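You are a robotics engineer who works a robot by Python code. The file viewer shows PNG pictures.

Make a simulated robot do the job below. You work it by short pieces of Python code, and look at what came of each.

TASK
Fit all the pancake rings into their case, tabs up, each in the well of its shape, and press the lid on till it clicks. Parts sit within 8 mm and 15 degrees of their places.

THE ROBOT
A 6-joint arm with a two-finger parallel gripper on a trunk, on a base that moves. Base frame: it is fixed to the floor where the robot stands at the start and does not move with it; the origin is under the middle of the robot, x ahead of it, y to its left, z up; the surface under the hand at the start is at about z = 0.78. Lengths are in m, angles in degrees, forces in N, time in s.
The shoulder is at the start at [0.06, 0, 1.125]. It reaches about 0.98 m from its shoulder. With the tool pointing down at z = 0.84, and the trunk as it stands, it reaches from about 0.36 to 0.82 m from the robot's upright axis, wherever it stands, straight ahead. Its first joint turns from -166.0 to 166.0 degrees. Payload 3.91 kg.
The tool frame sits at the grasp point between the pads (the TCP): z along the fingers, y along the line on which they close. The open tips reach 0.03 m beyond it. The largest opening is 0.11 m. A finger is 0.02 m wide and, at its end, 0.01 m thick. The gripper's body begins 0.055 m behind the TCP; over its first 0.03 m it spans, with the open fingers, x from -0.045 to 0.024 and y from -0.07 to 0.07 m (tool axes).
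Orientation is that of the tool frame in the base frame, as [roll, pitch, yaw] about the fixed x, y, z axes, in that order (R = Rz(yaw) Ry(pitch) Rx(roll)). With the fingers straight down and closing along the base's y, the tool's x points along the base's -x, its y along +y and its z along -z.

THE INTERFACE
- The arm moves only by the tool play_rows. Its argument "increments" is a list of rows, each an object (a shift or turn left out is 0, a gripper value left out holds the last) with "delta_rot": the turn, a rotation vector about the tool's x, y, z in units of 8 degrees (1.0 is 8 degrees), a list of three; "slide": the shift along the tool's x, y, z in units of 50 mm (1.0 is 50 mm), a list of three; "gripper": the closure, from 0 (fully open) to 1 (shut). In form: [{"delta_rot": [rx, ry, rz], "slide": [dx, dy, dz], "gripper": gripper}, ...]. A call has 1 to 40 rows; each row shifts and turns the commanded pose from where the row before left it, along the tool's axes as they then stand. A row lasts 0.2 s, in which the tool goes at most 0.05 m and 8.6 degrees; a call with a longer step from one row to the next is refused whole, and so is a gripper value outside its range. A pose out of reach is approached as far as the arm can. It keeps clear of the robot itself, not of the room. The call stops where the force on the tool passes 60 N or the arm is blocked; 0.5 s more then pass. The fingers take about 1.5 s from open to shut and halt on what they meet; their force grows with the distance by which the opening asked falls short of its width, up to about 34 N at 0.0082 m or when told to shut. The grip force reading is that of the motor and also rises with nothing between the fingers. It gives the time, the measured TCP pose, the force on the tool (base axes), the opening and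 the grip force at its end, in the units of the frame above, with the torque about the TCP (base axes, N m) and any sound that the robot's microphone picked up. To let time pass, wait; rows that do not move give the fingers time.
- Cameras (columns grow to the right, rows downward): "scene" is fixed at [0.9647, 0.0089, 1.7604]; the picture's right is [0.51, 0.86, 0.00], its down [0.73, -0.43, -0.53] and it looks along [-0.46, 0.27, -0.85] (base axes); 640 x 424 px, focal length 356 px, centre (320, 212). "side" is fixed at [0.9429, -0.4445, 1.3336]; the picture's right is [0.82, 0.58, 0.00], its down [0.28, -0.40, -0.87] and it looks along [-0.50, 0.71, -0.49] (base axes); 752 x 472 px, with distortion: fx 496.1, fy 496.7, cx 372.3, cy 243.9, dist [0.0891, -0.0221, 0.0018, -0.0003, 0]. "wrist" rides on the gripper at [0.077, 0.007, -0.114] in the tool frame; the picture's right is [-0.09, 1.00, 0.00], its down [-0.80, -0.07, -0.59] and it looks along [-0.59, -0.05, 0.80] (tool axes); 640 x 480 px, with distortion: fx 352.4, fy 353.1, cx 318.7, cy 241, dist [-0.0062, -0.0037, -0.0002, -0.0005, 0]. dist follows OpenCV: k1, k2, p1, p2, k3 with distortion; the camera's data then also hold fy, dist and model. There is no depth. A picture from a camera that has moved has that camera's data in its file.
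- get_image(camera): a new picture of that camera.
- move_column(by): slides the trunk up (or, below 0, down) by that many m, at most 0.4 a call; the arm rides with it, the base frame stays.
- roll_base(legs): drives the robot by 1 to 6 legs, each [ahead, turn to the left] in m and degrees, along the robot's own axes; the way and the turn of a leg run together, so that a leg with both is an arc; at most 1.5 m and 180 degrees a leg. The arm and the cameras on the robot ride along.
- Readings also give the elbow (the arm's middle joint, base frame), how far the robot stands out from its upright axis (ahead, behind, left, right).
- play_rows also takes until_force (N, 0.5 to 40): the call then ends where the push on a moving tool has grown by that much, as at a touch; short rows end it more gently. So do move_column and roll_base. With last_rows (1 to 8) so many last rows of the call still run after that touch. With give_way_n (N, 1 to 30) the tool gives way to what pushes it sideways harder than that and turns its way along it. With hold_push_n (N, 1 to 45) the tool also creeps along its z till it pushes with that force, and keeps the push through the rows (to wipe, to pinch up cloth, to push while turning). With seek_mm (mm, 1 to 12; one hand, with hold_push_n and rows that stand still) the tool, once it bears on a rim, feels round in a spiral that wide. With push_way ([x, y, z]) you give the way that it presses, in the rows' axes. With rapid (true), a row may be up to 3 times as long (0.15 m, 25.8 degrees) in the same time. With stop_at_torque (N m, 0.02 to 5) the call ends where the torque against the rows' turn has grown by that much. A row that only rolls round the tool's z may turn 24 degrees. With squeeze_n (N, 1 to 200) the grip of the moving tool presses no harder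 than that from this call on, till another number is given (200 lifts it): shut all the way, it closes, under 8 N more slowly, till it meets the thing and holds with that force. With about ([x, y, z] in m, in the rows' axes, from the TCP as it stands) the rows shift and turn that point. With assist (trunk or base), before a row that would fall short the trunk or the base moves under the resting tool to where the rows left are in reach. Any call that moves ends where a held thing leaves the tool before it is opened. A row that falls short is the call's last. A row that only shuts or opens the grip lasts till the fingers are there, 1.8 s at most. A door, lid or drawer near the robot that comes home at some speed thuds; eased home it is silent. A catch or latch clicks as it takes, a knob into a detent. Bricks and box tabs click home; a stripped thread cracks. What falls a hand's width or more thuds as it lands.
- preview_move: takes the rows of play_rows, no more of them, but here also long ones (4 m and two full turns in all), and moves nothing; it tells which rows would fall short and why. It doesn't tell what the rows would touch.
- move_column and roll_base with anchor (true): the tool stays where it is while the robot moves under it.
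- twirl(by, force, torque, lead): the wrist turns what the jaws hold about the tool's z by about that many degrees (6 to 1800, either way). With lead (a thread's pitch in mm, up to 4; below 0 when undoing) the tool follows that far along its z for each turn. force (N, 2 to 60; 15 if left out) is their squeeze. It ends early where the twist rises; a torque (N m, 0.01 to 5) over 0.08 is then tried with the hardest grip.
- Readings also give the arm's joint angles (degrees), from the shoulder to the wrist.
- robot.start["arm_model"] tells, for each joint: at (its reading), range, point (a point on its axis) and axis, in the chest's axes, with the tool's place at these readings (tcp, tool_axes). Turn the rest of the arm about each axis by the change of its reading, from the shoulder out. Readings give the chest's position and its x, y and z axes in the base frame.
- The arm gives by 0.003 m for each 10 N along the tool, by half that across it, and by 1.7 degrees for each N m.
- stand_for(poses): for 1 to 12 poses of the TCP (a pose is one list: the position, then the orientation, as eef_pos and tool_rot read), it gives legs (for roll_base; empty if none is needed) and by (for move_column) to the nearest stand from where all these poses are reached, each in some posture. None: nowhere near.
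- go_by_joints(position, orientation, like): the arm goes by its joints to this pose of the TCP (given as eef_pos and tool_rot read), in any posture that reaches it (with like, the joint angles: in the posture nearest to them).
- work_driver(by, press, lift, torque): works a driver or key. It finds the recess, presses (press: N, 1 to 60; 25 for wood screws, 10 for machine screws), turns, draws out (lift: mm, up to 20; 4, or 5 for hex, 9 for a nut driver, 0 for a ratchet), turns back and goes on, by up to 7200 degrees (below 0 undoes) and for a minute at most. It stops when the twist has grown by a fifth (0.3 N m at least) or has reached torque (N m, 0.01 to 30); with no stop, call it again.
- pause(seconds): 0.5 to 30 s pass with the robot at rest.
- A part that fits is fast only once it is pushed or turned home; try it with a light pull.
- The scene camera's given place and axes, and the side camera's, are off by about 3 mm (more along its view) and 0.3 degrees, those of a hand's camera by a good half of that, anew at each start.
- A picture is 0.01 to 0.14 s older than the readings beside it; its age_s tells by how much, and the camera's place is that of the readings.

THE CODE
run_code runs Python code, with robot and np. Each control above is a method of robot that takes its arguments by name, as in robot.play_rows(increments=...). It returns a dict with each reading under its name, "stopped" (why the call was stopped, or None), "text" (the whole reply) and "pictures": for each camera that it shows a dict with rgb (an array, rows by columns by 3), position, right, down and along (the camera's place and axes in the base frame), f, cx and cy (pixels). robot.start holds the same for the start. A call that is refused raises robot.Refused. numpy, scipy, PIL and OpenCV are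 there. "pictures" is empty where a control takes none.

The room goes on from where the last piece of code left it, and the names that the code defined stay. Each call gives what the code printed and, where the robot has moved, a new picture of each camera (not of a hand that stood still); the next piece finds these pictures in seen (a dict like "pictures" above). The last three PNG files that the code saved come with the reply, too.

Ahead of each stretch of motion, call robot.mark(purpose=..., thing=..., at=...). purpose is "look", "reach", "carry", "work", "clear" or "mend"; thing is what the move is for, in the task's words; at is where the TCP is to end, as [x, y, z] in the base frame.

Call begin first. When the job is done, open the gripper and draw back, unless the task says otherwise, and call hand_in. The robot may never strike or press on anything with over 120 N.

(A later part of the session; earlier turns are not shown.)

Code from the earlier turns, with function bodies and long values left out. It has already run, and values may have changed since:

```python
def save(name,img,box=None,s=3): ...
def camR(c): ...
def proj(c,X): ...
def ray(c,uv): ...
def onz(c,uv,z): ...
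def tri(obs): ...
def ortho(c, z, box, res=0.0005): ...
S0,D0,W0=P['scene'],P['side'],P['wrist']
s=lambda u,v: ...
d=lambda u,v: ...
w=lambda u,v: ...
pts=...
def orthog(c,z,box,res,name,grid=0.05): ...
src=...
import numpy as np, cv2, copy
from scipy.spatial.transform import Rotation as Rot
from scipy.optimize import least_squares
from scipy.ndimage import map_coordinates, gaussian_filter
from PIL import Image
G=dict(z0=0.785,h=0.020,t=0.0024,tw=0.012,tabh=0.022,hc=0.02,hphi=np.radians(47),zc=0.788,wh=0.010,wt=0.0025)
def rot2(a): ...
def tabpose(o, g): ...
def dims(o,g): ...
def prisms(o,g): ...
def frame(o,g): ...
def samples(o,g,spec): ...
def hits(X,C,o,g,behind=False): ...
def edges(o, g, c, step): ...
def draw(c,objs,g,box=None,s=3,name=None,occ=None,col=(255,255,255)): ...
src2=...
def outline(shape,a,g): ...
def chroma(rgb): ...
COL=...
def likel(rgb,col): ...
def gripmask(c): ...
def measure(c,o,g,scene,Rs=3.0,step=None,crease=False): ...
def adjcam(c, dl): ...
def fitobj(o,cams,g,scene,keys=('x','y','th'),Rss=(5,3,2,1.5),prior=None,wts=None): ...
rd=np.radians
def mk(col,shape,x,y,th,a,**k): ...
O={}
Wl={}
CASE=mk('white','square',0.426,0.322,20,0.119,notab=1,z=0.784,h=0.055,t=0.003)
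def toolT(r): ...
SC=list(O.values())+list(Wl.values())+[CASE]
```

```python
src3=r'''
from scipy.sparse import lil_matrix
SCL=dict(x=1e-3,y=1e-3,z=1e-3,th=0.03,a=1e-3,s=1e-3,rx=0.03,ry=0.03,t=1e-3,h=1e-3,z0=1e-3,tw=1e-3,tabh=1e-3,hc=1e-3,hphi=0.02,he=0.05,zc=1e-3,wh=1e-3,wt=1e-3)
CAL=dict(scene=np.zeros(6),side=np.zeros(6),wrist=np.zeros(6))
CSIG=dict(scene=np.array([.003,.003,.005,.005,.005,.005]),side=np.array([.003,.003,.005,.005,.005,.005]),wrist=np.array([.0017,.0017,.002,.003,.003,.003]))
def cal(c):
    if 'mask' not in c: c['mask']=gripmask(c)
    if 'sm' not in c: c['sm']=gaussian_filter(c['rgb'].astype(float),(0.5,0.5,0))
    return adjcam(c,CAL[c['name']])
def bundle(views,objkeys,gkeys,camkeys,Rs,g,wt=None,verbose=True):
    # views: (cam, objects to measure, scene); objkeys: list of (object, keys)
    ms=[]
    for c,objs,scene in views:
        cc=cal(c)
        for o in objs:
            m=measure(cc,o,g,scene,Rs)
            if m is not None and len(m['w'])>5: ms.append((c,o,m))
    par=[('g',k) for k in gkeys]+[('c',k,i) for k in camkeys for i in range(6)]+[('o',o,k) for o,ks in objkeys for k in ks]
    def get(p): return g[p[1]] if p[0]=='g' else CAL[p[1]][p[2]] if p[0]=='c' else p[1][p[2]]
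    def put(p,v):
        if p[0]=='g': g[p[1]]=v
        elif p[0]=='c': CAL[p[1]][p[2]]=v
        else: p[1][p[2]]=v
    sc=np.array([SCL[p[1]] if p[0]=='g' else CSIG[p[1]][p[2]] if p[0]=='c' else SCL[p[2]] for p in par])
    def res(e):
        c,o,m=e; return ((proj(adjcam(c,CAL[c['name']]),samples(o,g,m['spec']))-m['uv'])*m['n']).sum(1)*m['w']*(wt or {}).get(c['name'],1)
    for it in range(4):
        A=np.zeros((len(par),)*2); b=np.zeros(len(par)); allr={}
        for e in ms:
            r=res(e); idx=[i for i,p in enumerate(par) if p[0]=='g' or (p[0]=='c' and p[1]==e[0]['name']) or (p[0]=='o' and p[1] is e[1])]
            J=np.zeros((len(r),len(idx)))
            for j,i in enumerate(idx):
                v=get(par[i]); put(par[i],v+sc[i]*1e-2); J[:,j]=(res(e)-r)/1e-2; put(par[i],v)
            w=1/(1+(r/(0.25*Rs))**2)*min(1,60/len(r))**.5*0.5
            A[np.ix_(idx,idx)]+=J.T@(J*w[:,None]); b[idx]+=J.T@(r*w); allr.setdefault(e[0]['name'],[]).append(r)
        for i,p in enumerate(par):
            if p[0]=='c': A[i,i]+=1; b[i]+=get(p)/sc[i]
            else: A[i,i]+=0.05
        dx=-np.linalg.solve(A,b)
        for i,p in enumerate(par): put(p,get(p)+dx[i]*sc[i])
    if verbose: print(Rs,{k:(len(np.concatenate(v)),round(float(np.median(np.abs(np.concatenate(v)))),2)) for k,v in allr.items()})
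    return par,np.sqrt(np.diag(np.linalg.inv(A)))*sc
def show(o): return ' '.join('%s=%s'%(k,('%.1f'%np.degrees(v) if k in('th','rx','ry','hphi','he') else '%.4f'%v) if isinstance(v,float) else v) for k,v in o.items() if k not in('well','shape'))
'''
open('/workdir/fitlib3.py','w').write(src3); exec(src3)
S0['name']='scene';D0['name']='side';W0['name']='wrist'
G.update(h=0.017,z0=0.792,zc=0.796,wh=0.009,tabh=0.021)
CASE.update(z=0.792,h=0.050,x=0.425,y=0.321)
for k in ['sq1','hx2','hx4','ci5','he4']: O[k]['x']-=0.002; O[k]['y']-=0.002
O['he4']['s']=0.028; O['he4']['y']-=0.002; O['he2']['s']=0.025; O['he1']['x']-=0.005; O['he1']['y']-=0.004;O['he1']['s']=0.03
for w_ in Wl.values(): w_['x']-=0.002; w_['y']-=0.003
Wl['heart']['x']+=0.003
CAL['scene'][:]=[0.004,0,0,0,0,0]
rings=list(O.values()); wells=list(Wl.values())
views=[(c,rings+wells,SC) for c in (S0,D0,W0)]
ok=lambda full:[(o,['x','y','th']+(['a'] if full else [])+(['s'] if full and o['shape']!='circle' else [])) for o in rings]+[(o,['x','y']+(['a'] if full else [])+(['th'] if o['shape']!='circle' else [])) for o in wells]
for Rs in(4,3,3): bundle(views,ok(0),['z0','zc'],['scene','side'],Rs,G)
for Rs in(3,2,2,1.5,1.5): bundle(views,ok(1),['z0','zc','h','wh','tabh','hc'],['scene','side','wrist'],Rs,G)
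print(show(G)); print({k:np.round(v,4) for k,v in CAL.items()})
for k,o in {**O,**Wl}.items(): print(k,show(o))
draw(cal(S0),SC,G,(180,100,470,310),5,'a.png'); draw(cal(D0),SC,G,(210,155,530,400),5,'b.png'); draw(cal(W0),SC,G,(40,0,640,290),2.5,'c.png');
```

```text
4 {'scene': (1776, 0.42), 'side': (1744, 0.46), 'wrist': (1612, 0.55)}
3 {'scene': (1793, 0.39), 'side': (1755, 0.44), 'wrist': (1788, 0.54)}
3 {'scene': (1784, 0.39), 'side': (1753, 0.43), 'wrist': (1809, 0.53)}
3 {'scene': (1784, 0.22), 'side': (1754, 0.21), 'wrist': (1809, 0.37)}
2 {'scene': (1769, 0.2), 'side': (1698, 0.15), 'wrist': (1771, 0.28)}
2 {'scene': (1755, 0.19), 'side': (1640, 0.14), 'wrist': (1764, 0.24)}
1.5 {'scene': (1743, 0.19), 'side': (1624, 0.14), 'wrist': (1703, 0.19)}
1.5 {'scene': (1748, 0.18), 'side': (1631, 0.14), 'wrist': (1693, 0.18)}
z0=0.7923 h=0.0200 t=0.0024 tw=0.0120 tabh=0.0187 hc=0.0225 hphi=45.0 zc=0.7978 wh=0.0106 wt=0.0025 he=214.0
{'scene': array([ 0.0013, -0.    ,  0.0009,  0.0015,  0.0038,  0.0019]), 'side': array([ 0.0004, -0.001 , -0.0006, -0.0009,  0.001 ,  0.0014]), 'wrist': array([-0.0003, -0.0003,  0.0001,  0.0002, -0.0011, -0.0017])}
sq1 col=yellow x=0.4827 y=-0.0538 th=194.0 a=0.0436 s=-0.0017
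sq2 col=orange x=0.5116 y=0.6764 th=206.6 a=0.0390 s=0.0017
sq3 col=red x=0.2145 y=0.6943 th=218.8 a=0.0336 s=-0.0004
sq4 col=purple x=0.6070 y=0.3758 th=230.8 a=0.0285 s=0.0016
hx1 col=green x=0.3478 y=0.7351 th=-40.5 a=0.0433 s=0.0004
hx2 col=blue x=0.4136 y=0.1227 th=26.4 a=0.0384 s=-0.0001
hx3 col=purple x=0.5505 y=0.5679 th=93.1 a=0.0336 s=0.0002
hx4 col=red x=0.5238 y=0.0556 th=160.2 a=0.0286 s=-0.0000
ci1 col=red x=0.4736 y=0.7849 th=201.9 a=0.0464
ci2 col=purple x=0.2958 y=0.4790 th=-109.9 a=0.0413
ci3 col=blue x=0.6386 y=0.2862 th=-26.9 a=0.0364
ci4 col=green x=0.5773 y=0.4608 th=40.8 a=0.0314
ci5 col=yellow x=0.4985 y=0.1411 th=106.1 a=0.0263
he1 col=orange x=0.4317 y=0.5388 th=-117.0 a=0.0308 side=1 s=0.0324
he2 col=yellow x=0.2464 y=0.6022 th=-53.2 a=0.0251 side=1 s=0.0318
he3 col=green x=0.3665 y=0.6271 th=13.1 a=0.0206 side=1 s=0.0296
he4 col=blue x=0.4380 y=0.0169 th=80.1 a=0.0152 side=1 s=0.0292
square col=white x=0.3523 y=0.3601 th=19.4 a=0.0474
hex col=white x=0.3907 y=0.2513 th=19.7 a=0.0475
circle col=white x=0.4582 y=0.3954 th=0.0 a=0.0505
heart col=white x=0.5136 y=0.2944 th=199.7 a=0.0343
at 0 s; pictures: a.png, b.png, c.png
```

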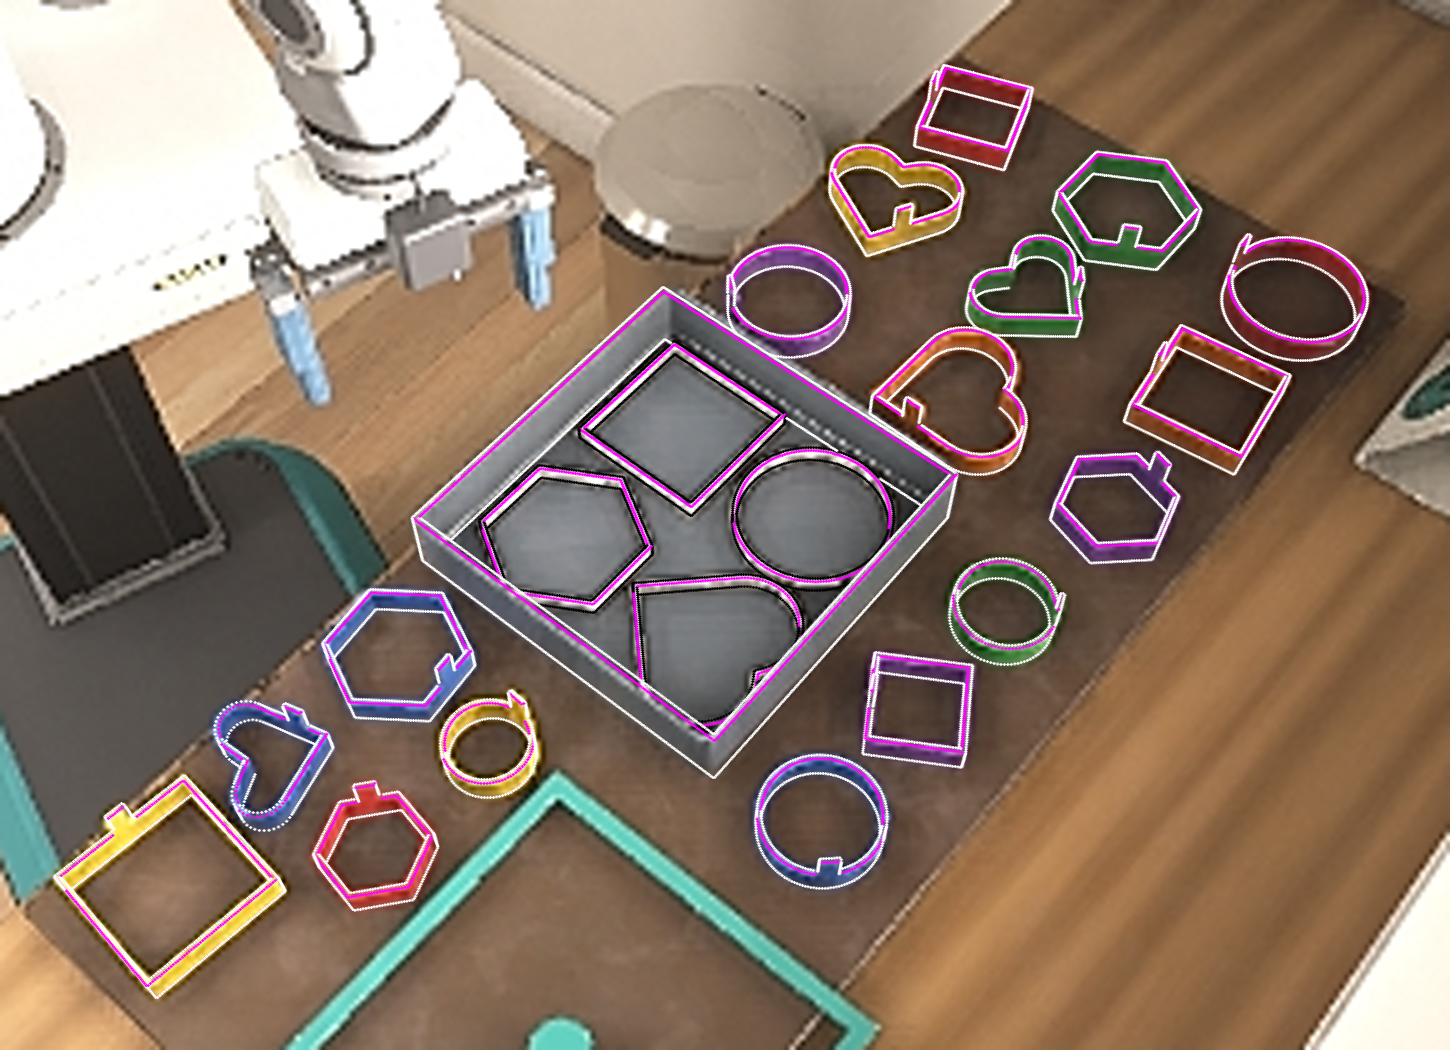

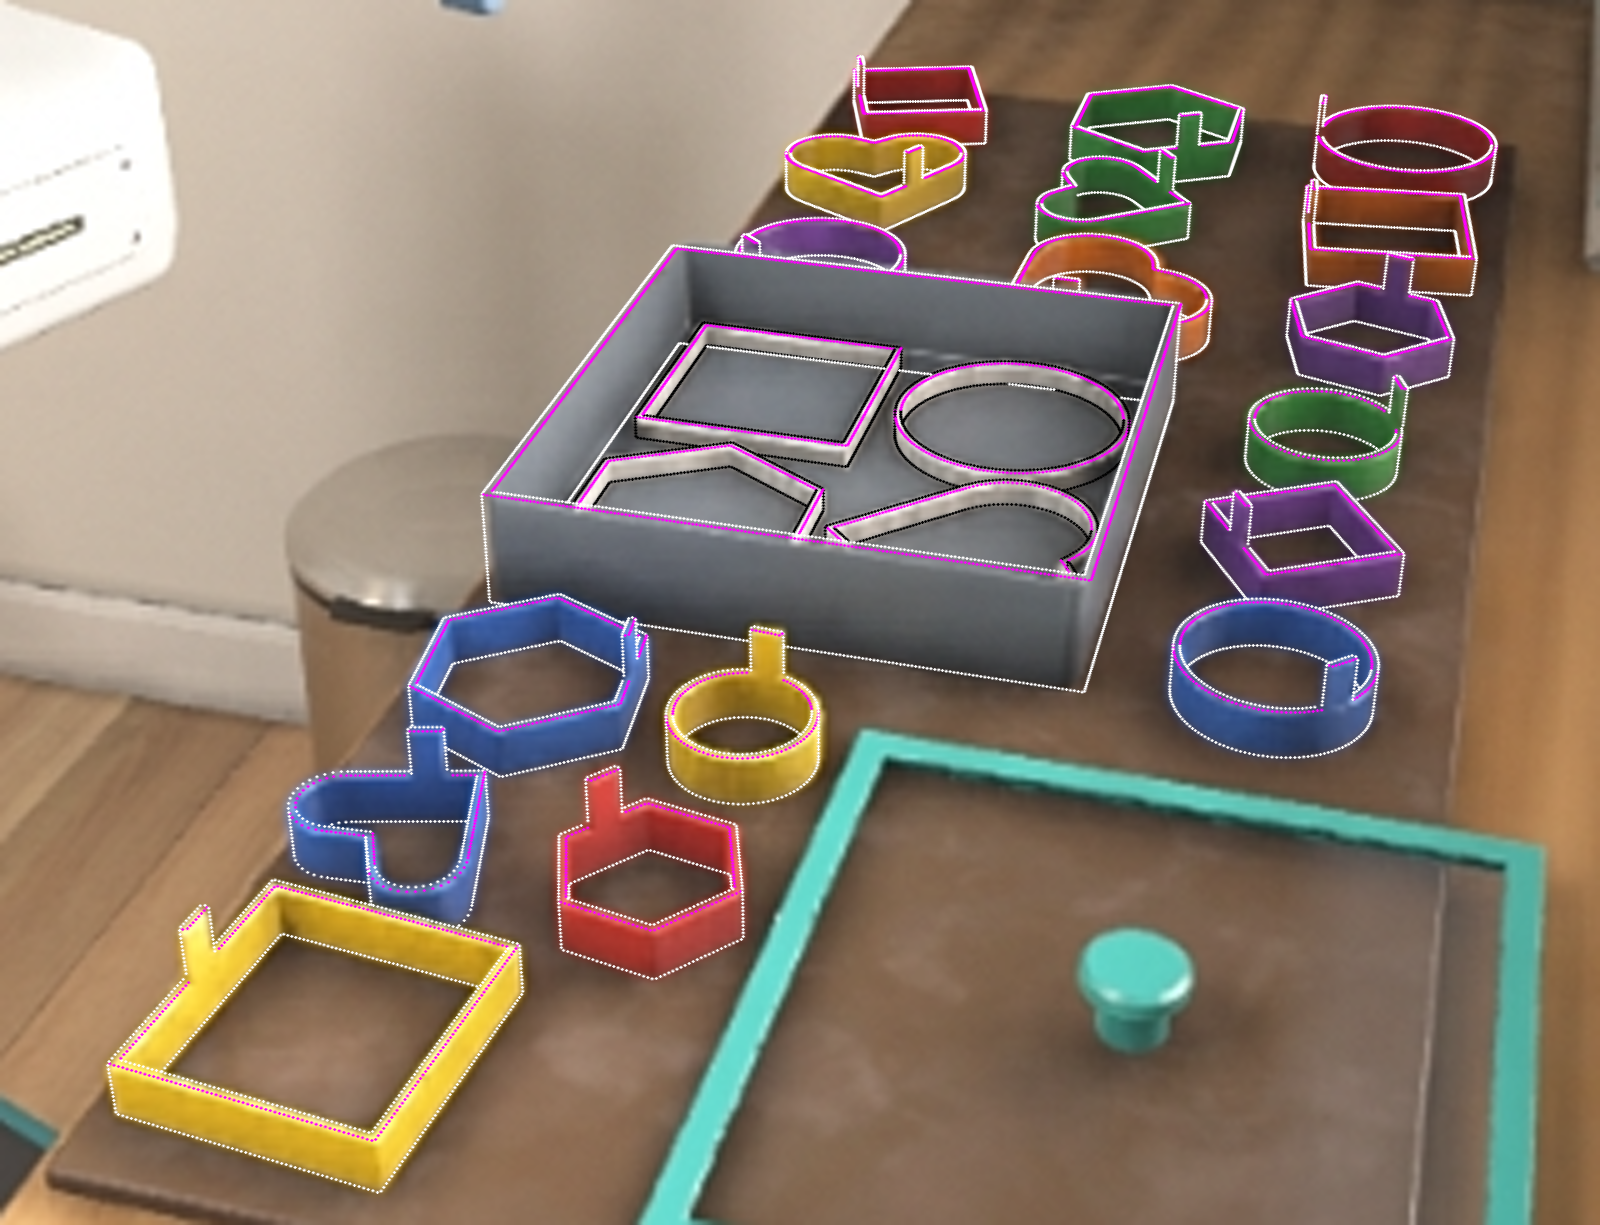

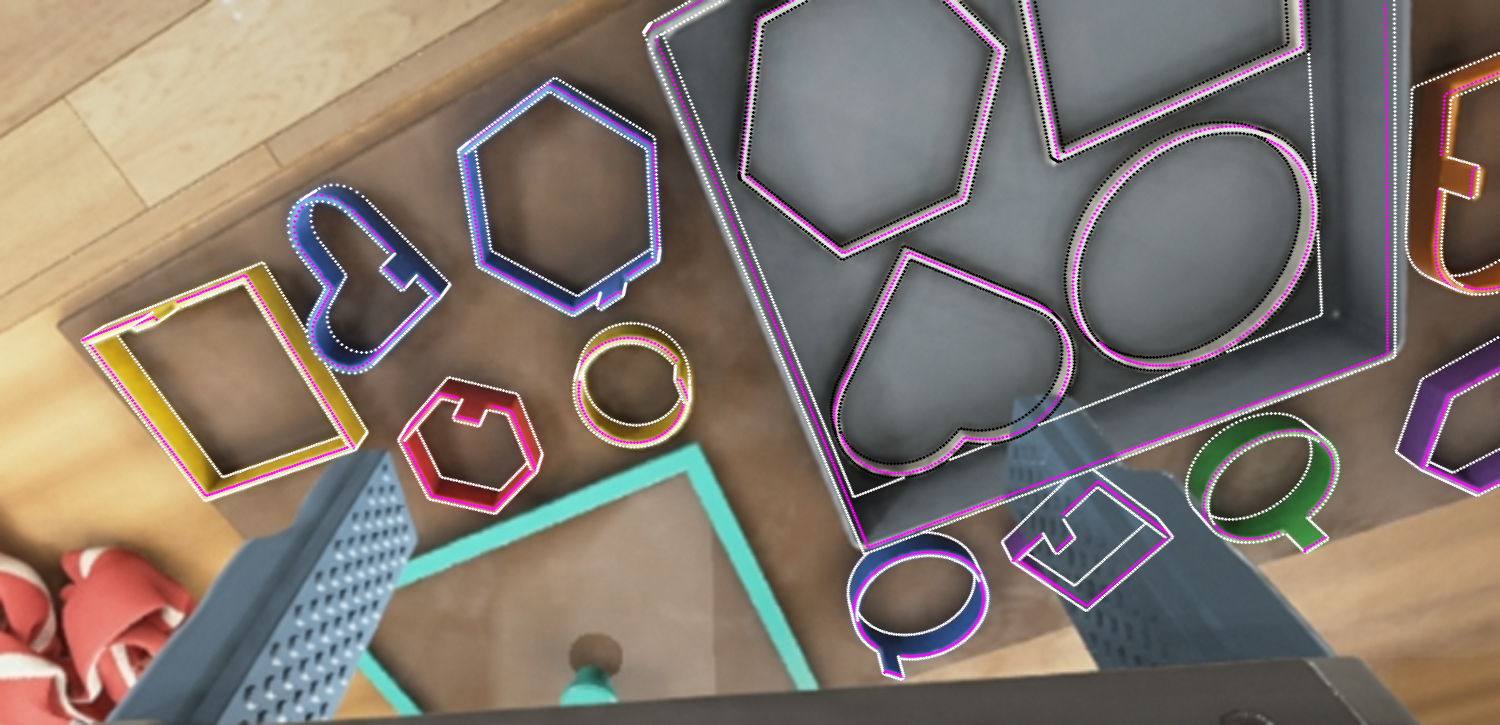

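```python
Sc,Dc,Wc=cal(S0),cal(D0),cal(W0)
save('a.png',S0['rgb'],(70,0,300,230),5); save('b.png',D0['rgb'],(0,100,300,400),4)
for k in ['lid c1','lid c2','lid c3','lid c4','knob','case1','case2','case3','case4','mat1','mat2']:
    print(k,*[np.round(a,4) for a in tri([(cal(c),uv) for c,uv in pts[k]])])
def tabw(o,g=None):
    g=g or G; p,an=tabpose(o,g); R,t=frame(o,g); return R@np.array([*p,g['h']])+t,o['th']+an
for k,o in O.items(): p,an=tabw(o); print(k,np.round(p,4),round(np.degrees(an)%360,1))
poses=[[*tabw(O[k])[0][:2],0.845,180,0,180] for k in ['ci1','hx1','sq2','sq3','sq1','ci3','ci2']]+[[0.687,0.086,0.85,180,0,180],[0.36,0.24,0.85,180,0,180],[0.32,0.35,0.85,180,0,180],[0.43,0.768,0.93,180,0,180]]
print(robot.stand_for(poses=[[float(v) for v in p] for p in poses]))
```

```text
lid c1 [0.5319 0.1699 0.8017] [-0.3  0.2  0.  -0.   0.1 -0. ]
lid c2 [0.7579 0.249  0.8011] [-0.1 -0.1  0.1  0. ]
lid c3 [0.8402 0.013  0.8006] [-0. -0.  0.  0.]
lid c4 [ 0.6142 -0.066   0.8008] [-0. -0.  0.  0.]
knob [0.686  0.0911 0.8239] [-0.1 -0.1  0.1  0. ]
case1 [0.5766 0.2464 0.8409] [-0.2 -0.1  0.   0.1  0.1  0.1]
case2 [0.4949 0.4786 0.8403] [ 0.4 -1.2  0.3  0.  -0.3 -0.1]
case3 [0.2771 0.3964 0.8424] [ 0.1  0.1 -0.1 -0. ]
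case4 [0.3541 0.1689 0.842 ] [ 0.1 -0.9 -0.5  0.4  0.1  0.2]
mat1 [ 0.4487 -0.1324  0.7886] [ 0.7  1.   0.2 -0.2 -0.4 -0.3]
mat2 [0.5104 0.8586 0.7898] [ 0.   0.1 -0.1 -0. ]
sq1 [ 0.44   -0.0627  0.8122] 194.0
sq2 [0.4776 0.6575 0.8122] 206.6
sq3 [0.188  0.6735 0.8122] 218.8
sq4 [0.5902 0.3527 0.8122] 230.8
hx1 [0.381  0.7073 0.8122] 319.5
hx2 [0.448  0.1396 0.8122] 26.4
hx3 [0.5485 0.6014 0.8122] 93.1
hx4 [0.4969 0.0654 0.8122] 160.2
ci1 [0.4306 0.7676 0.8122] 201.9
ci2 [0.2818 0.4402 0.8122] 250.1
ci3 [0.671  0.2697 0.8122] 333.1
ci4 [0.6011 0.4813 0.8122] 40.8
ci5 [0.4912 0.1664 0.8122] 106.1
he1 [0.4305 0.4892 0.8122] 288.0
he2 [0.2847 0.5807 0.8122] 351.8
he3 [0.3974 0.6508 0.8122] 58.1
he4 [0.4309 0.05   0.8122] 125.1
{'stopped': None, 'text': 'legs: [[0.0, -90.0], [-0.225, 0.0], [0.0, 90.0]]\nby: 0.0', 'legs': [[0.0, -90.0], [-0.225, 0.0], [0.0, 90.0]], 'by': 0.0, 'pictures': {}}
at 0 s; pictures: scene, wrist, side, a.png, b.png
```

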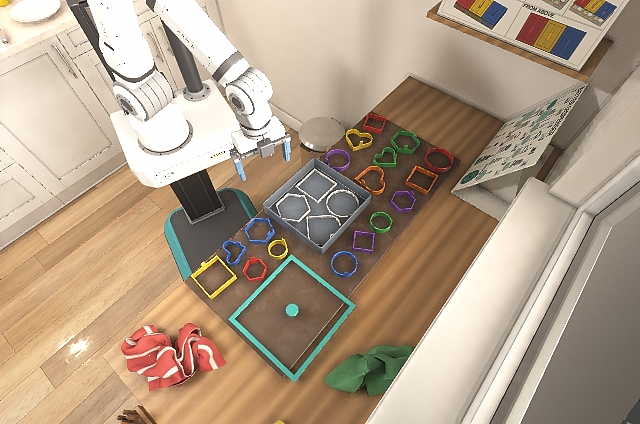

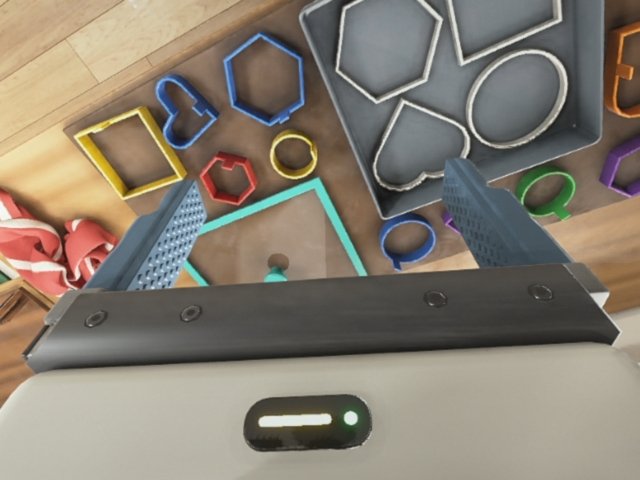

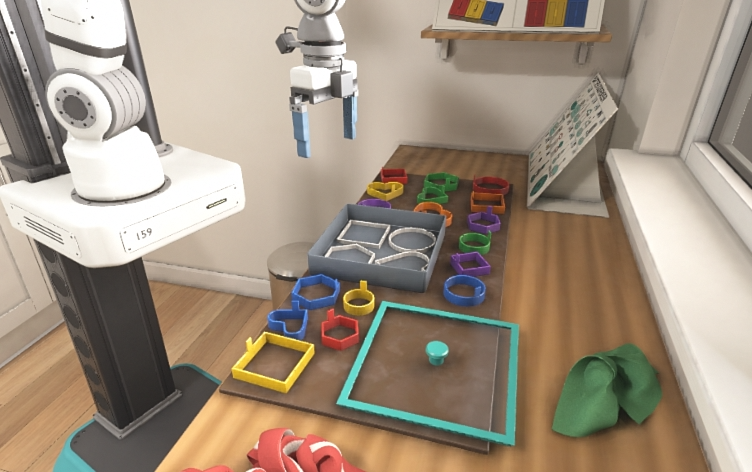

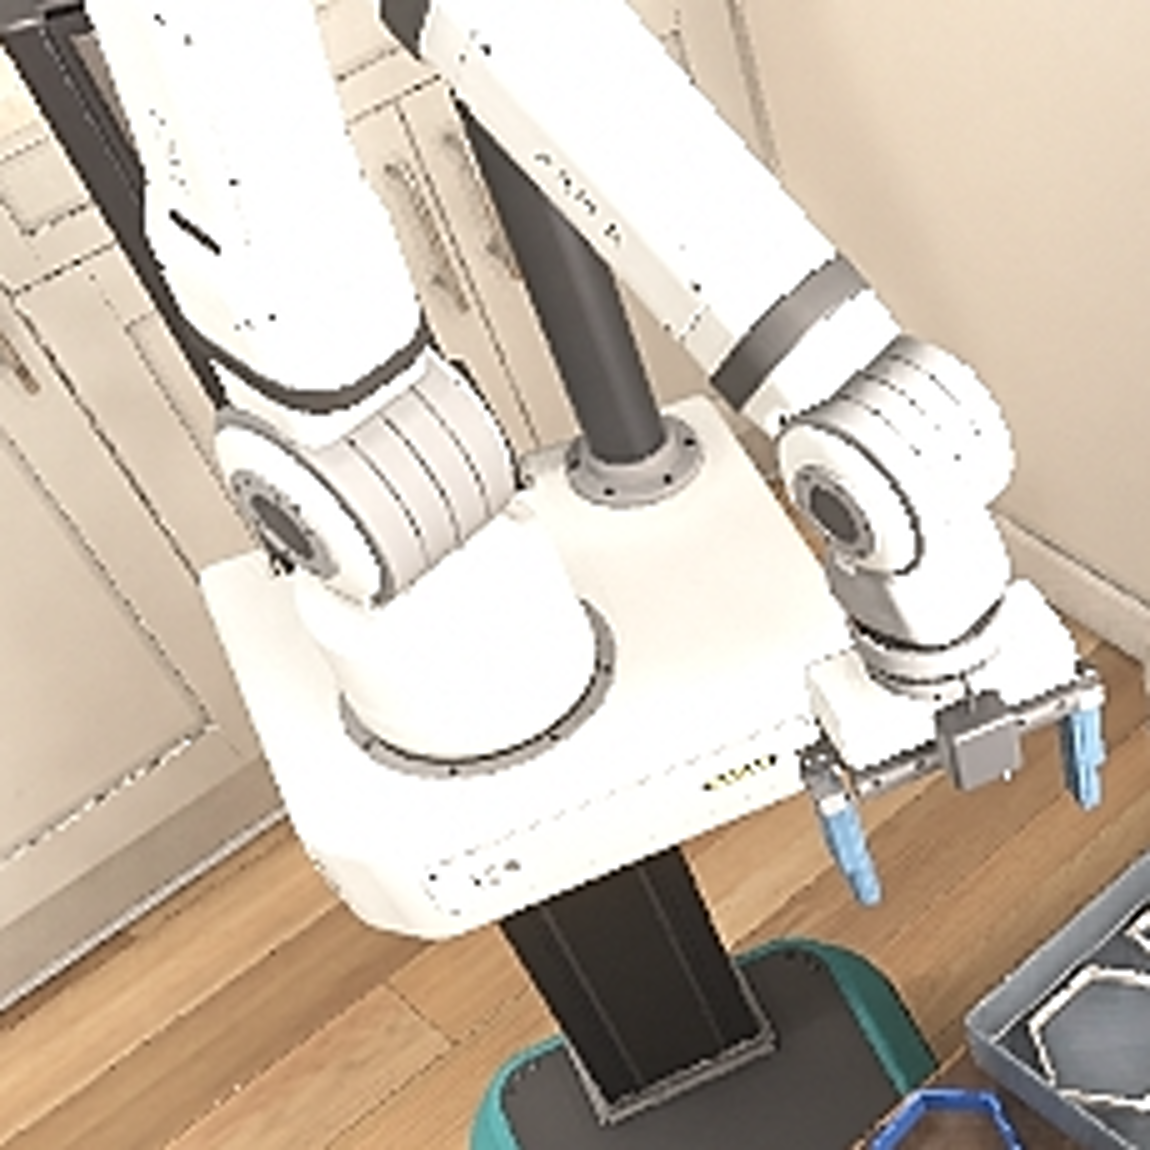

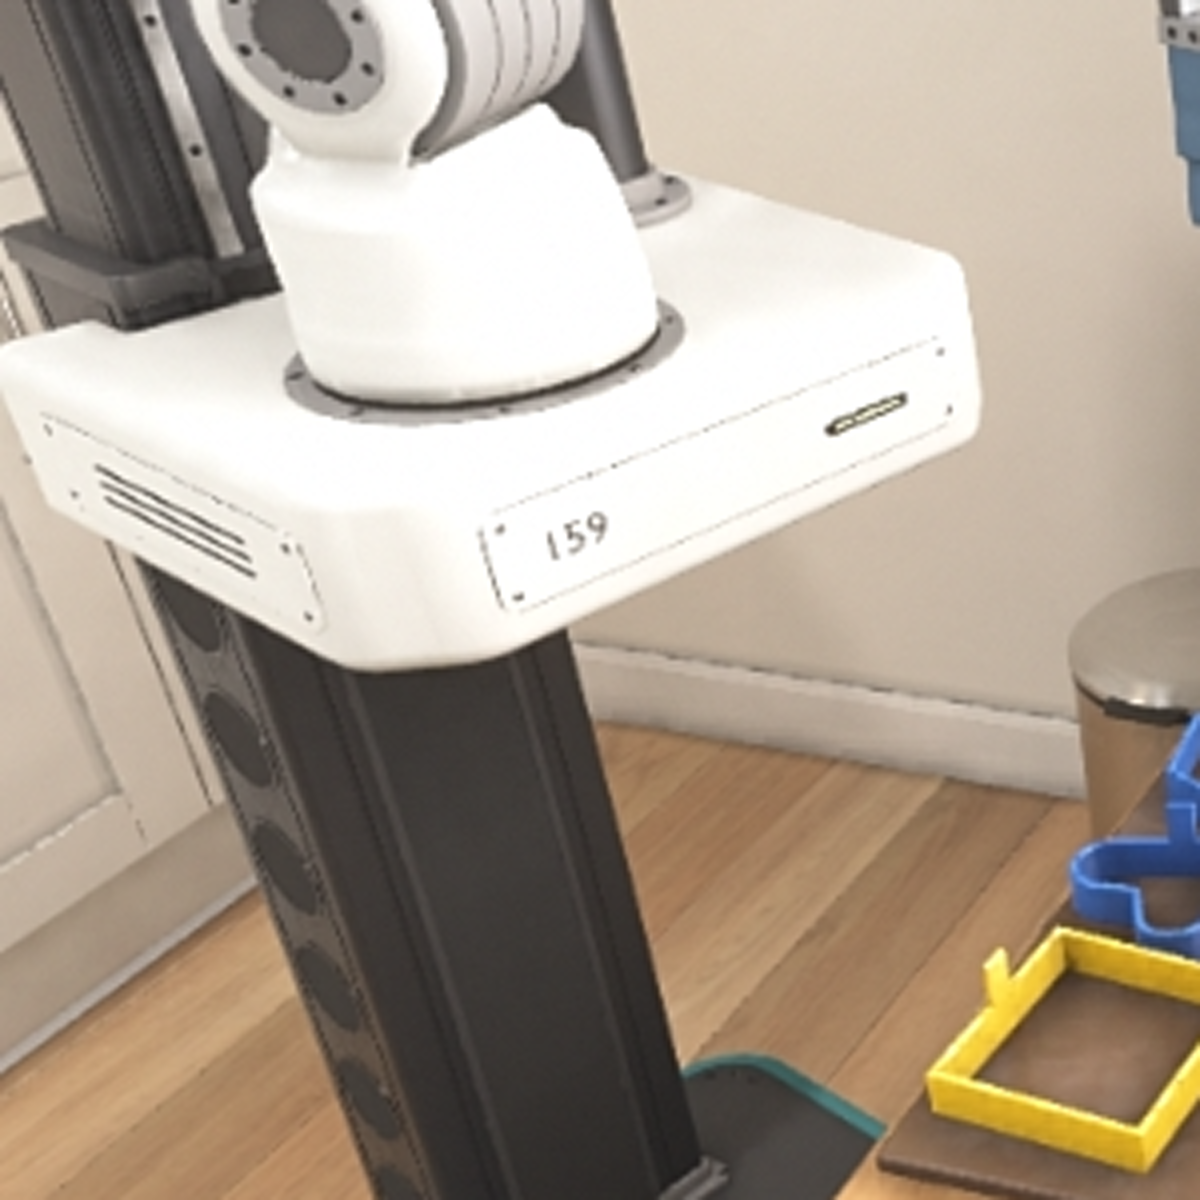

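```python
s5=lambda u,v:(70+(u+.5)/5-.5,(v+.5)/5-.5); d4=lambda u,v:((u+.5)/4-.5,100+(v+.5)/4-.5)
for nm,a_,b_ in [('screwTL',s5(432,877),d4(501,528)),('screwBL',s5(455,911),d4(518,597)),('led',s5(740,773),d4(866,414)),('backR',s5(202,572),d4(0,348)),('mast',s5(667,480),d4(665,203))]:
    print(nm,*[np.round(a,3) for a in tri([(Sc,a_),(Dc,b_)])])
print('chest FL',onz(Dc,d4(955,257),0.955),'FR',onz(Dc,d4(330,512),0.955))
print('shelf',tri([(Sc,(428,11)),(Dc,(421,30))]),tri([(Sc,(588,75)),(Dc,(612,34))]))
print('sign',tri([(Sc,(452,192)),(Dc,(528,203))]),tri([(Sc,(590,85)),(Dc,(598,74))]))
src4=r'''
def Rpsi(psi): return Rot.from_euler('xyz',[np.pi,0,psi]).as_matrix()
def psiof(R): return np.arctan2(R[1,0],R[0,0])
def wrap(a): return (a+np.pi)%(2*np.pi)-np.pi
def mkrows(R0,p0,poses,grips=None):
    rows=[];R,p=R0,np.asarray(p0,float)
    for i,(Rn,pn) in enumerate(poses):
        r=dict(delta_rot=[float(v) for v in np.degrees(Rot.from_matrix(R.T@Rn).as_rotvec())/8],slide=[float(v) for v in R.T@(np.asarray(pn)-p)/0.05])
        if grips is not None and grips[i] is not None: r['gripper']=float(grips[i])
        rows.append(r);R,p=Rn,np.asarray(pn,float)
    return rows
'''
open('/workdir/fitlib4.py','w').write(src4); exec(src4)
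R0,p0=toolT(robot.start)
def prev(stand,p,psi):
    X,Y,H=stand; q=rot2(-rd(H))@(np.array(p[:2])-[X,Y]); ps=psi-H
    az=np.degrees(np.arctan2(q[1],q[0]-0.06)); ps=az+(ps-az)%360
    poses=[(Rpsi(rd(180+(az+180-207.4)*f+( ps-az-180+27.4)*f)),np.array([0.06,0,0])+np.array([np.cos(rd(27.4+(az-27.4)*f)),np.sin(rd(27.4+(az-27.4)*f)),0])*(0.393+(np.hypot(q[0]-.06,q[1])-.393)*f)+[0,0,1.094]) for f in np.linspace(0,1,7)[1:]]
    poses.append((poses[-1][0],np.array([*q,p[2]])))
    return robot.preview_move(increments=mkrows(R0,p0,poses))['text']
print(prev((0,0,0),[0.43,0.768,0.85],112))
print(prev((0,0,0),[0.36,0.24,0.85],200))
print(prev((0.026,0.097,75),[0.36,0.24,0.85],200))
print(prev((0.026,0.097,75),[0.43,0.768,0.85],112))
```

```text
screwTL [ 0.174 -0.072  0.939] [ 0.3  0.2 -0.2 -0.1]
screwBL [ 0.173 -0.072  0.905] [-0. -0.  0.  0.]
led [0.173 0.114 0.922] [-0.1 -0.   0.   0. ]
backR [-0.116 -0.122  0.965] [-0. -0.  0.  0.]
mast [-0.036  0.162  0.974] [ 0.3  0.2 -0.2 -0.1]
chest FL [0.11190729 0.23058416 0.955     ] FR [ 0.13837098 -0.11707605  0.955     ]
shelf (array([0.19730435, 0.84547124, 1.17029448]), array([-0.1, -0.1,  0.1,  0.1])) (array([0.64395111, 1.00743408, 1.16899276]), array([ 0.7,  0.9, -1. , -0.5]))
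sign (array([0.60054491, 0.73160657, 0.80161181]), array([-0.8, -0.9,  0.8,  0.4])) (array([0.59908952, 1.19594489, 1.03829154]), array([-0.8, -1. ,  1.1,  0.5]))
would fall short: row 5, 6, 7 (row 5: the arm is stretched; short by 0.032 m and 3.0 degrees; no clear posture reaches the last pose from here; with assist the robot looks for a place from which the rows are in reach)
every row is in reach
every row is in reach
every row is in reach
at 0 s; pictures: scene, wrist, side
```

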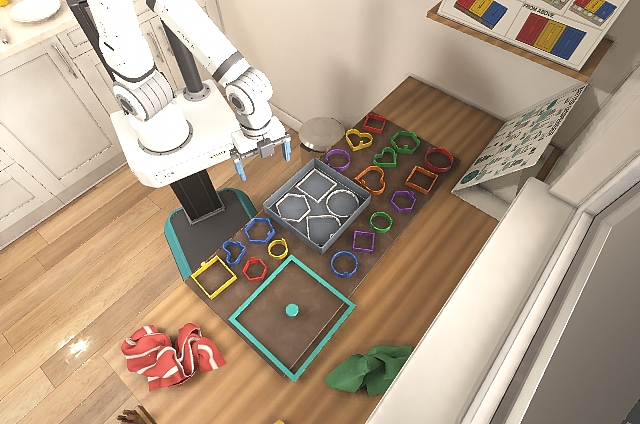

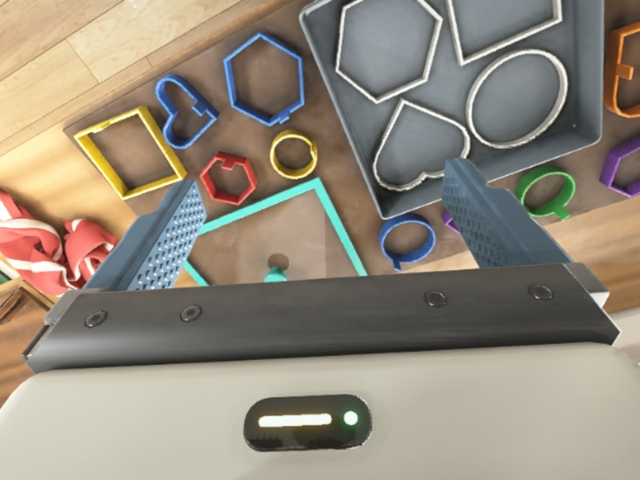

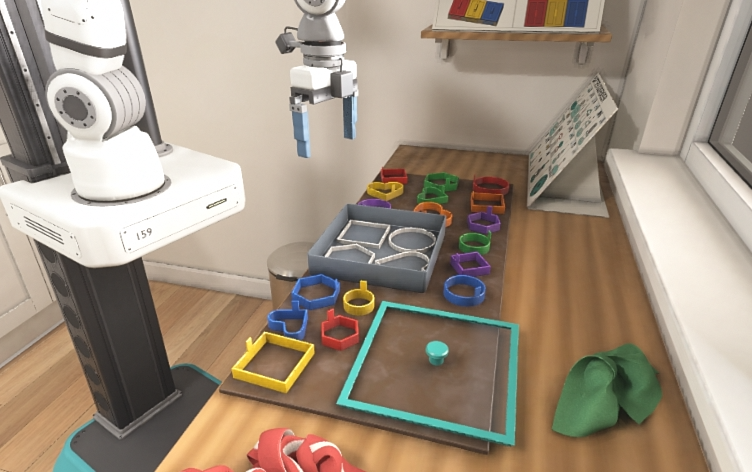

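```python
# name: (tool yaw at the pick, tab normal in the case)
PLAN=dict(sq1=(104,289.5),sq2=(296.6,199.5),sq3=(308.8,109.5),sq4=(140.8,379.5),
 hx1=(229.5,319.5),hx2=(116.4,19.5),hx3=(183.1,79.5),hx4=(250.2,139.5),
 ci1=(111.9,201.9),ci2=(160,262),ci3=(243,333),ci4=(130.8,40.8),ci5=(196,106),
 he1=(108,244.7),he2=(171.8,244.7),he3=(238,-115.3),he4=(305,-115.3))
st=(0,0.12,90)
for k,(ps,npl) in PLAN.items():
    o=O[k]; p,an=tabw(o); n=np.degrees(an)%360; dpsi=npl-n
    q=dict(o); w_=Wl[o['shape']]; q.update(x=w_['x'],y=w_['y'],th=o['th']+rd(dpsi)); p2,_=tabw(q)
    print(k,round(ps),round(ps+dpsi),prev(st,[*p[:2],0.845],ps)[:150],'|',prev(st,[*p2[:2],0.85],ps+dpsi)[:150])
print(prev(st,[0.686,0.091,0.84],180),prev(st,[0.4255,0.3225,0.88],180))
```

```text
sq1 104 200 every row is in reach | every row is in reach
sq2 297 290 every row is in reach | every row is in reach
sq3 309 200 every row is in reach | every row is in reach
sq4 141 289 every row is in reach | every row is in reach
hx1 230 229 every row is in reach | every row is in reach
hx2 116 110 every row is in reach | every row is in reach
hx3 183 170 every row is in reach | every row is in reach
hx4 250 230 every row is in reach | every row is in reach
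ci1 112 112 every row is in reach | every row is in reach
ci2 160 172 every row is in reach | every row is in reach
ci3 243 243 every row is in reach | every row is in reach
ci4 131 131 every row is in reach | every row is in reach
ci5 196 196 every row is in reach | every row is in reach
he1 108 65 every row is in reach | every row is in reach
he2 172 65 every row is in reach | every row is in reach
he3 238 65 every row is in reach | every row is in reach
he4 305 65 every row is in reach | every row is in reach
every row is in reach every row is in reach
at 0 s; pictures: scene, wrist, side
```

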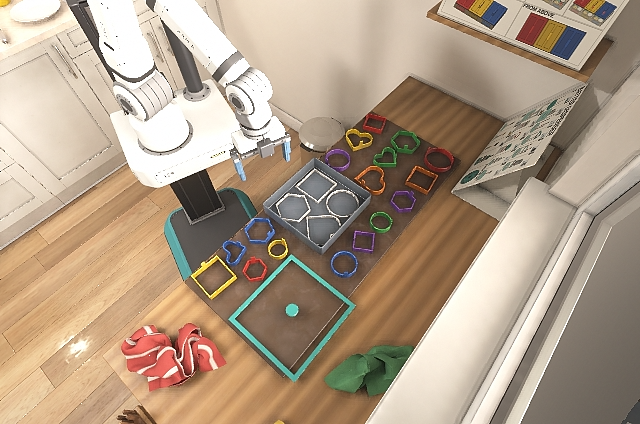

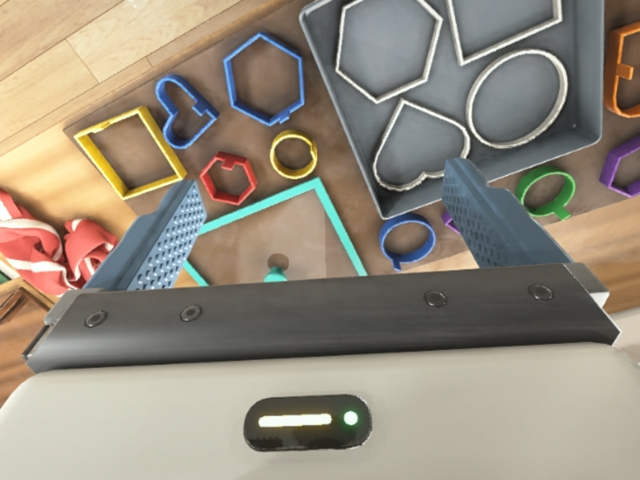

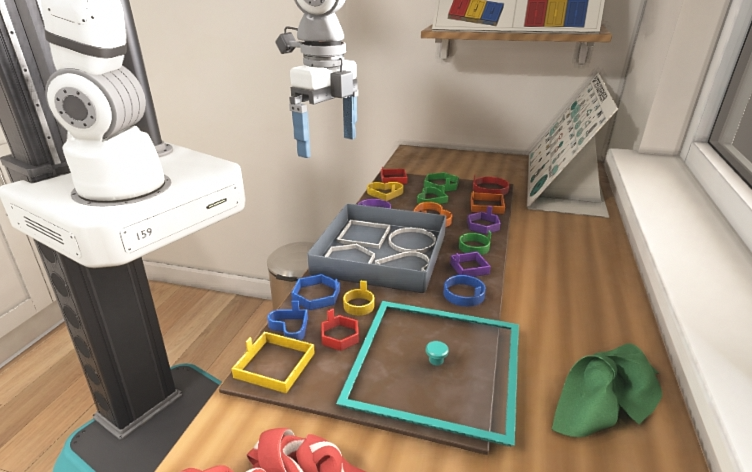

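```python
robot.mark(purpose='reach',thing='pancake rings',at=[0.409,0.18,1.094])
r=robot.roll_base(legs=[[0,90],[0.12,0]],anchor=True)
print(r['text']); LAST=r
```

```text
t: 16.5
eef_pos: [0.4081, 0.187, 1.0933]
tool_rot: [180.0, 0.1, -179.9]
ft_force: [0.4, -0.2, -0.5]
ft_torque: [0.0, -0.01, -0.03]
width: 0.1101
grip_force: 0.0
joint angles: [90.8, 8.4, 0.0, 123.1, 0.2, 48.5, -0.3]
elbow: [0.1081, 0.187, 1.5152]
trunk travel left (down, up): [-0.55, 0.06]
robot x, y, heading: [0.0151, 0.1288, 90.6]
stands out: [0.26, 0.26, 0.265, 0.445]
chest position: [0.0112, 0.1267, 1.1238]
chest axes: [[-0.0139, 0.9999, -0.0001], [-0.9999, -0.0139, 0.0], [0.0, 0.0001, 1.0]]
at 16 s; pictures: scene, wrist, side
```

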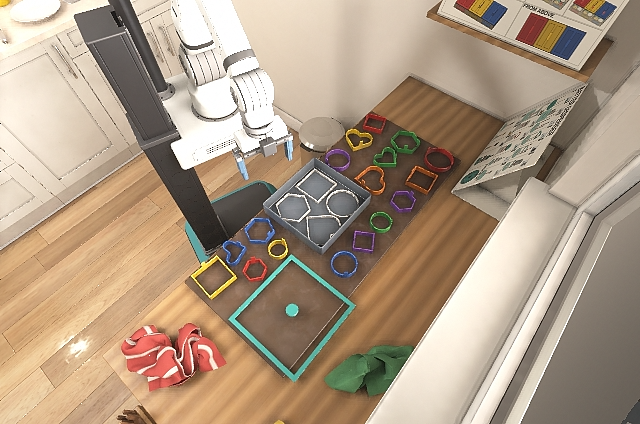

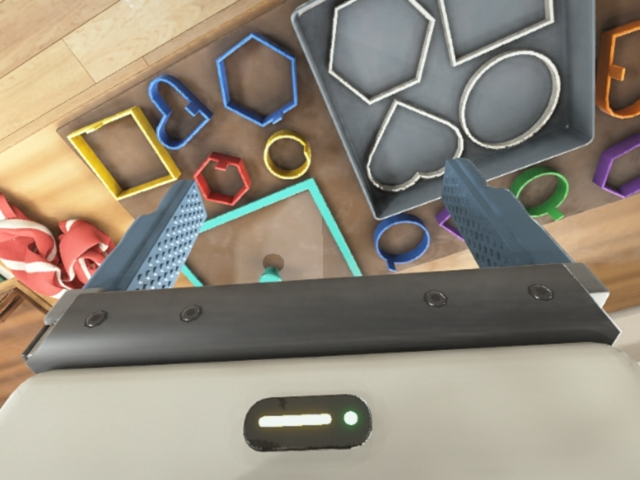

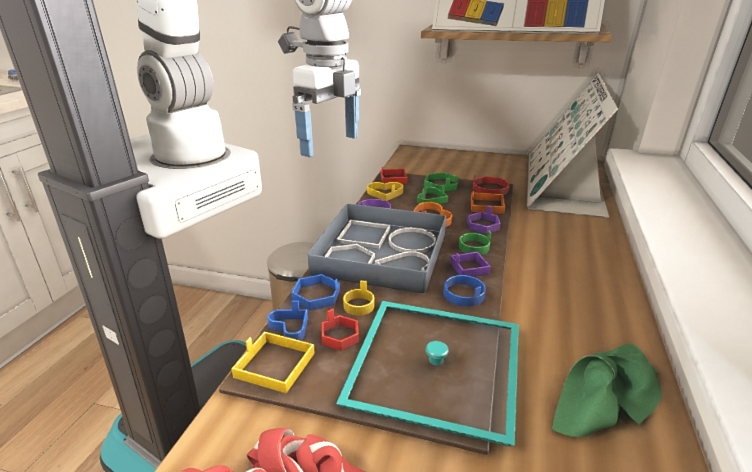

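```python
src5=r'''
SH=np.array([0.0104,0.1867])
def gval(w): return float(np.clip(1-w/0.11,0,1))
def unwrap_psi(psi,p):
    az=np.arctan2(p[1]-SH[1],p[0]-SH[0]); return az+(psi-az)%(2*np.pi)
def densepath(W,rad):
    W=[np.asarray(w,float) for w in W]; out=[W[0]]
    def line(a,b):
        n=max(2,int(np.linalg.norm(b-a)/0.0005)); return list(a+(b-a)*np.linspace(0,1,n)[1:,None])
    for i in range(1,len(W)-1):
        a,b,c=W[i-1],W[i],W[i+1]; la,lc=np.linalg.norm(b-a),np.linalg.norm(c-b)
        ra,rc=rad[i-1]; ra=min(ra,np.linalg.norm(b-out[-1])); rc=min(rc,lc*(0.5 if i<len(W)-2 else 1))
        s=b+(a-b)/la*ra; e=b+(c-b)/lc*rc; out+=line(out[-1],s)
        t=np.linspace(0,1,120)[1:,None]; out+=list((1-t)**2*s+2*t*(1-t)*b+t*t*e)
    out+=line(out[-1],W[-1]); return np.array(out)
def plan(r,W,rad,psi1,turn=(0,0),vmax=0.046,wmax=8.2,w1=None,Rend=None,slow=(0,0),vslow=0.016):
    # from the reading r through the way points W; the turn runs from turn[0] m after the start to turn[1] m before the end
    R0,p0=toolT(r); D=densepath([p0]+list(W),rad)
    ds=np.r_[0,np.linalg.norm(np.diff(D,axis=0),axis=1)]; S=np.cumsum(ds)
    a0=unwrap_psi(psiof(R0),p0); a1=unwrap_psi(psi1,D[-1])
    f=np.clip((S-turn[0])/max(S[-1]-turn[0]-turn[1],1e-6),0,1); f=0.6*f+0.4*f*f*(3-2*f); A=a0+(a1-a0)*f
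    vm=np.where((S<slow[0])|(S>S[-1]-slow[1]),vslow,vmax)
    L=np.cumsum(np.maximum(ds/vm,np.abs(np.r_[0,np.diff(A)])/np.radians(wmax))+1e-9)
    for n in range(2,80):
        i=np.arange(n)+.5; v=np.minimum(1,np.minimum((i+.35)/2.6,(n-i+.2)/2.8))
        if v.sum()>=L[-1]: break
    Lq=np.cumsum(v)/v.sum()*L[-1]
    Pq=np.stack([np.interp(Lq,L,D[:,k]) for k in range(3)],1); Aq=np.interp(Lq,L,A); Fq=np.interp(Lq,L,f)
    e0=Rot.from_matrix(Rpsi(a0).T@R0).as_rotvec(); e1=np.zeros(3) if Rend is None else Rot.from_matrix(Rpsi(a1).T@Rend).as_rotvec()
    poses=[(Rpsi(a)@Rot.from_rotvec(e0*(1-ff)+e1*ff).as_matrix(),p) for a,p,ff in zip(Aq,Pq,Fq)]
    gr=None if w1 is None else [gval(w1) if ff>0.05 else None for ff in Fq]
    return mkrows(R0,p0,poses,gr),poses
def brief(r):
    print('t',r['t'],'pos',r['eef_pos'],'rot',r['tool_rot'],'F',r['ft_force'],'w',r['width'],'gf',r['grip_force'],'stopped',r['stopped'],'J7',r['joint angles'][-1],[l for l in r['text'].split('\n') if 'sound' in l.lower() or 'heard' in l.lower()])
def play(rows,**k):
    global LAST
    assert len(rows)<=40,len(rows)
    r=robot.play_rows(increments=rows,**k); LAST=r; brief(r); return r
def snap(name='wrist'):
    r=robot.get_image(camera=name); c=dict(r['pictures'][name]); c['name']=name
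    if name=='wrist': c['T']=toolT(r if 'eef_pos' in r else LAST); c['width']=(r if 'width' in r else LAST)['width']
    return c
def mark(p,t,at): robot.mark(purpose=p,thing=t,at=[round(float(v),4) for v in at])
'''
open('/workdir/fitlib5.py','w').write(src5); exec(src5)
NAME=lambda k:'%s %s pancake ring'%(O[k]['col'],dict(square='square',hex='hexagon',circle='round',heart='heart')[O[k]['shape']])
W1=snap(); 
k='sq1'; p,an=tabw(O[k]); tgt=np.array([p[0],p[1],0.878])
rows,poses=plan(LAST,[[p[0],p[1],0.96],tgt],[(0.15,0.07)],rd(104),turn=(0,0.02),w1=0.016)
print(len(rows),robot.preview_move(increments=rows)['text'])
mark('reach',NAME(k),[p[0],p[1],0.846])
r=play(rows); print(tgt,r['pictures'].keys())
W2=snap()
draw(cal(W2),SC,G,None,2.2,'a.png');
```

```text
12 every row is in reach
t 19.3 pos [0.441, -0.0642, 0.8771] rot [-179.9, -0.5, 104.0] F [0.2, 1.1, -0.4] w 0.0165 gf 0.0 stopped None J7 45.2 []
[ 0.44004059 -0.06272561  0.878     ] dict_keys([])
Traceback (most recent call last):
  File "code11", line 55, in <module>
    draw(cal(W2),SC,G,None,2.2,'a.png');
    ~~~~^^^^^^^^^^^^^^^^^^^^^^^^^^^^^^^
  File "code4", line 107, in draw
    cv2.circle(im,(int(round(((u-box[0]+.5)*s-.5)*16)),int(round(((w_-box[1]+.5)*s-.5)*16))),14,((0,0,0) if o.get('well') else col) if k else (255,0,255),-1,cv2.LINE_AA,4)
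    ~~~~~~~~~~^^^^^^^^^^^^^^^^^^^^^^^^^^^^^^^^^^^^^^^^^^^^^^^^^^^^^^^^^^^^^^^^^^^^^^^^^^^^^^^^^^^^^^^^^^^^^^^^^^^^^^^^^^^^^^^^^^^^^^^^^^^^^^^^^^^^^^^^^^^^^^^^^^^^^^^^^^^^^
cv2.error: OpenCV(4.12.0) :-1: error: (-5:Bad argument) in function 'circle'
> Overload resolution failed:
>  - Can't parse 'center'. Sequence item with index 0 has a wrong type
>  - Can't parse 'center'. Sequence item with index 0 has a wrong type
at 19 s; pictures: scene, wrist, side
```

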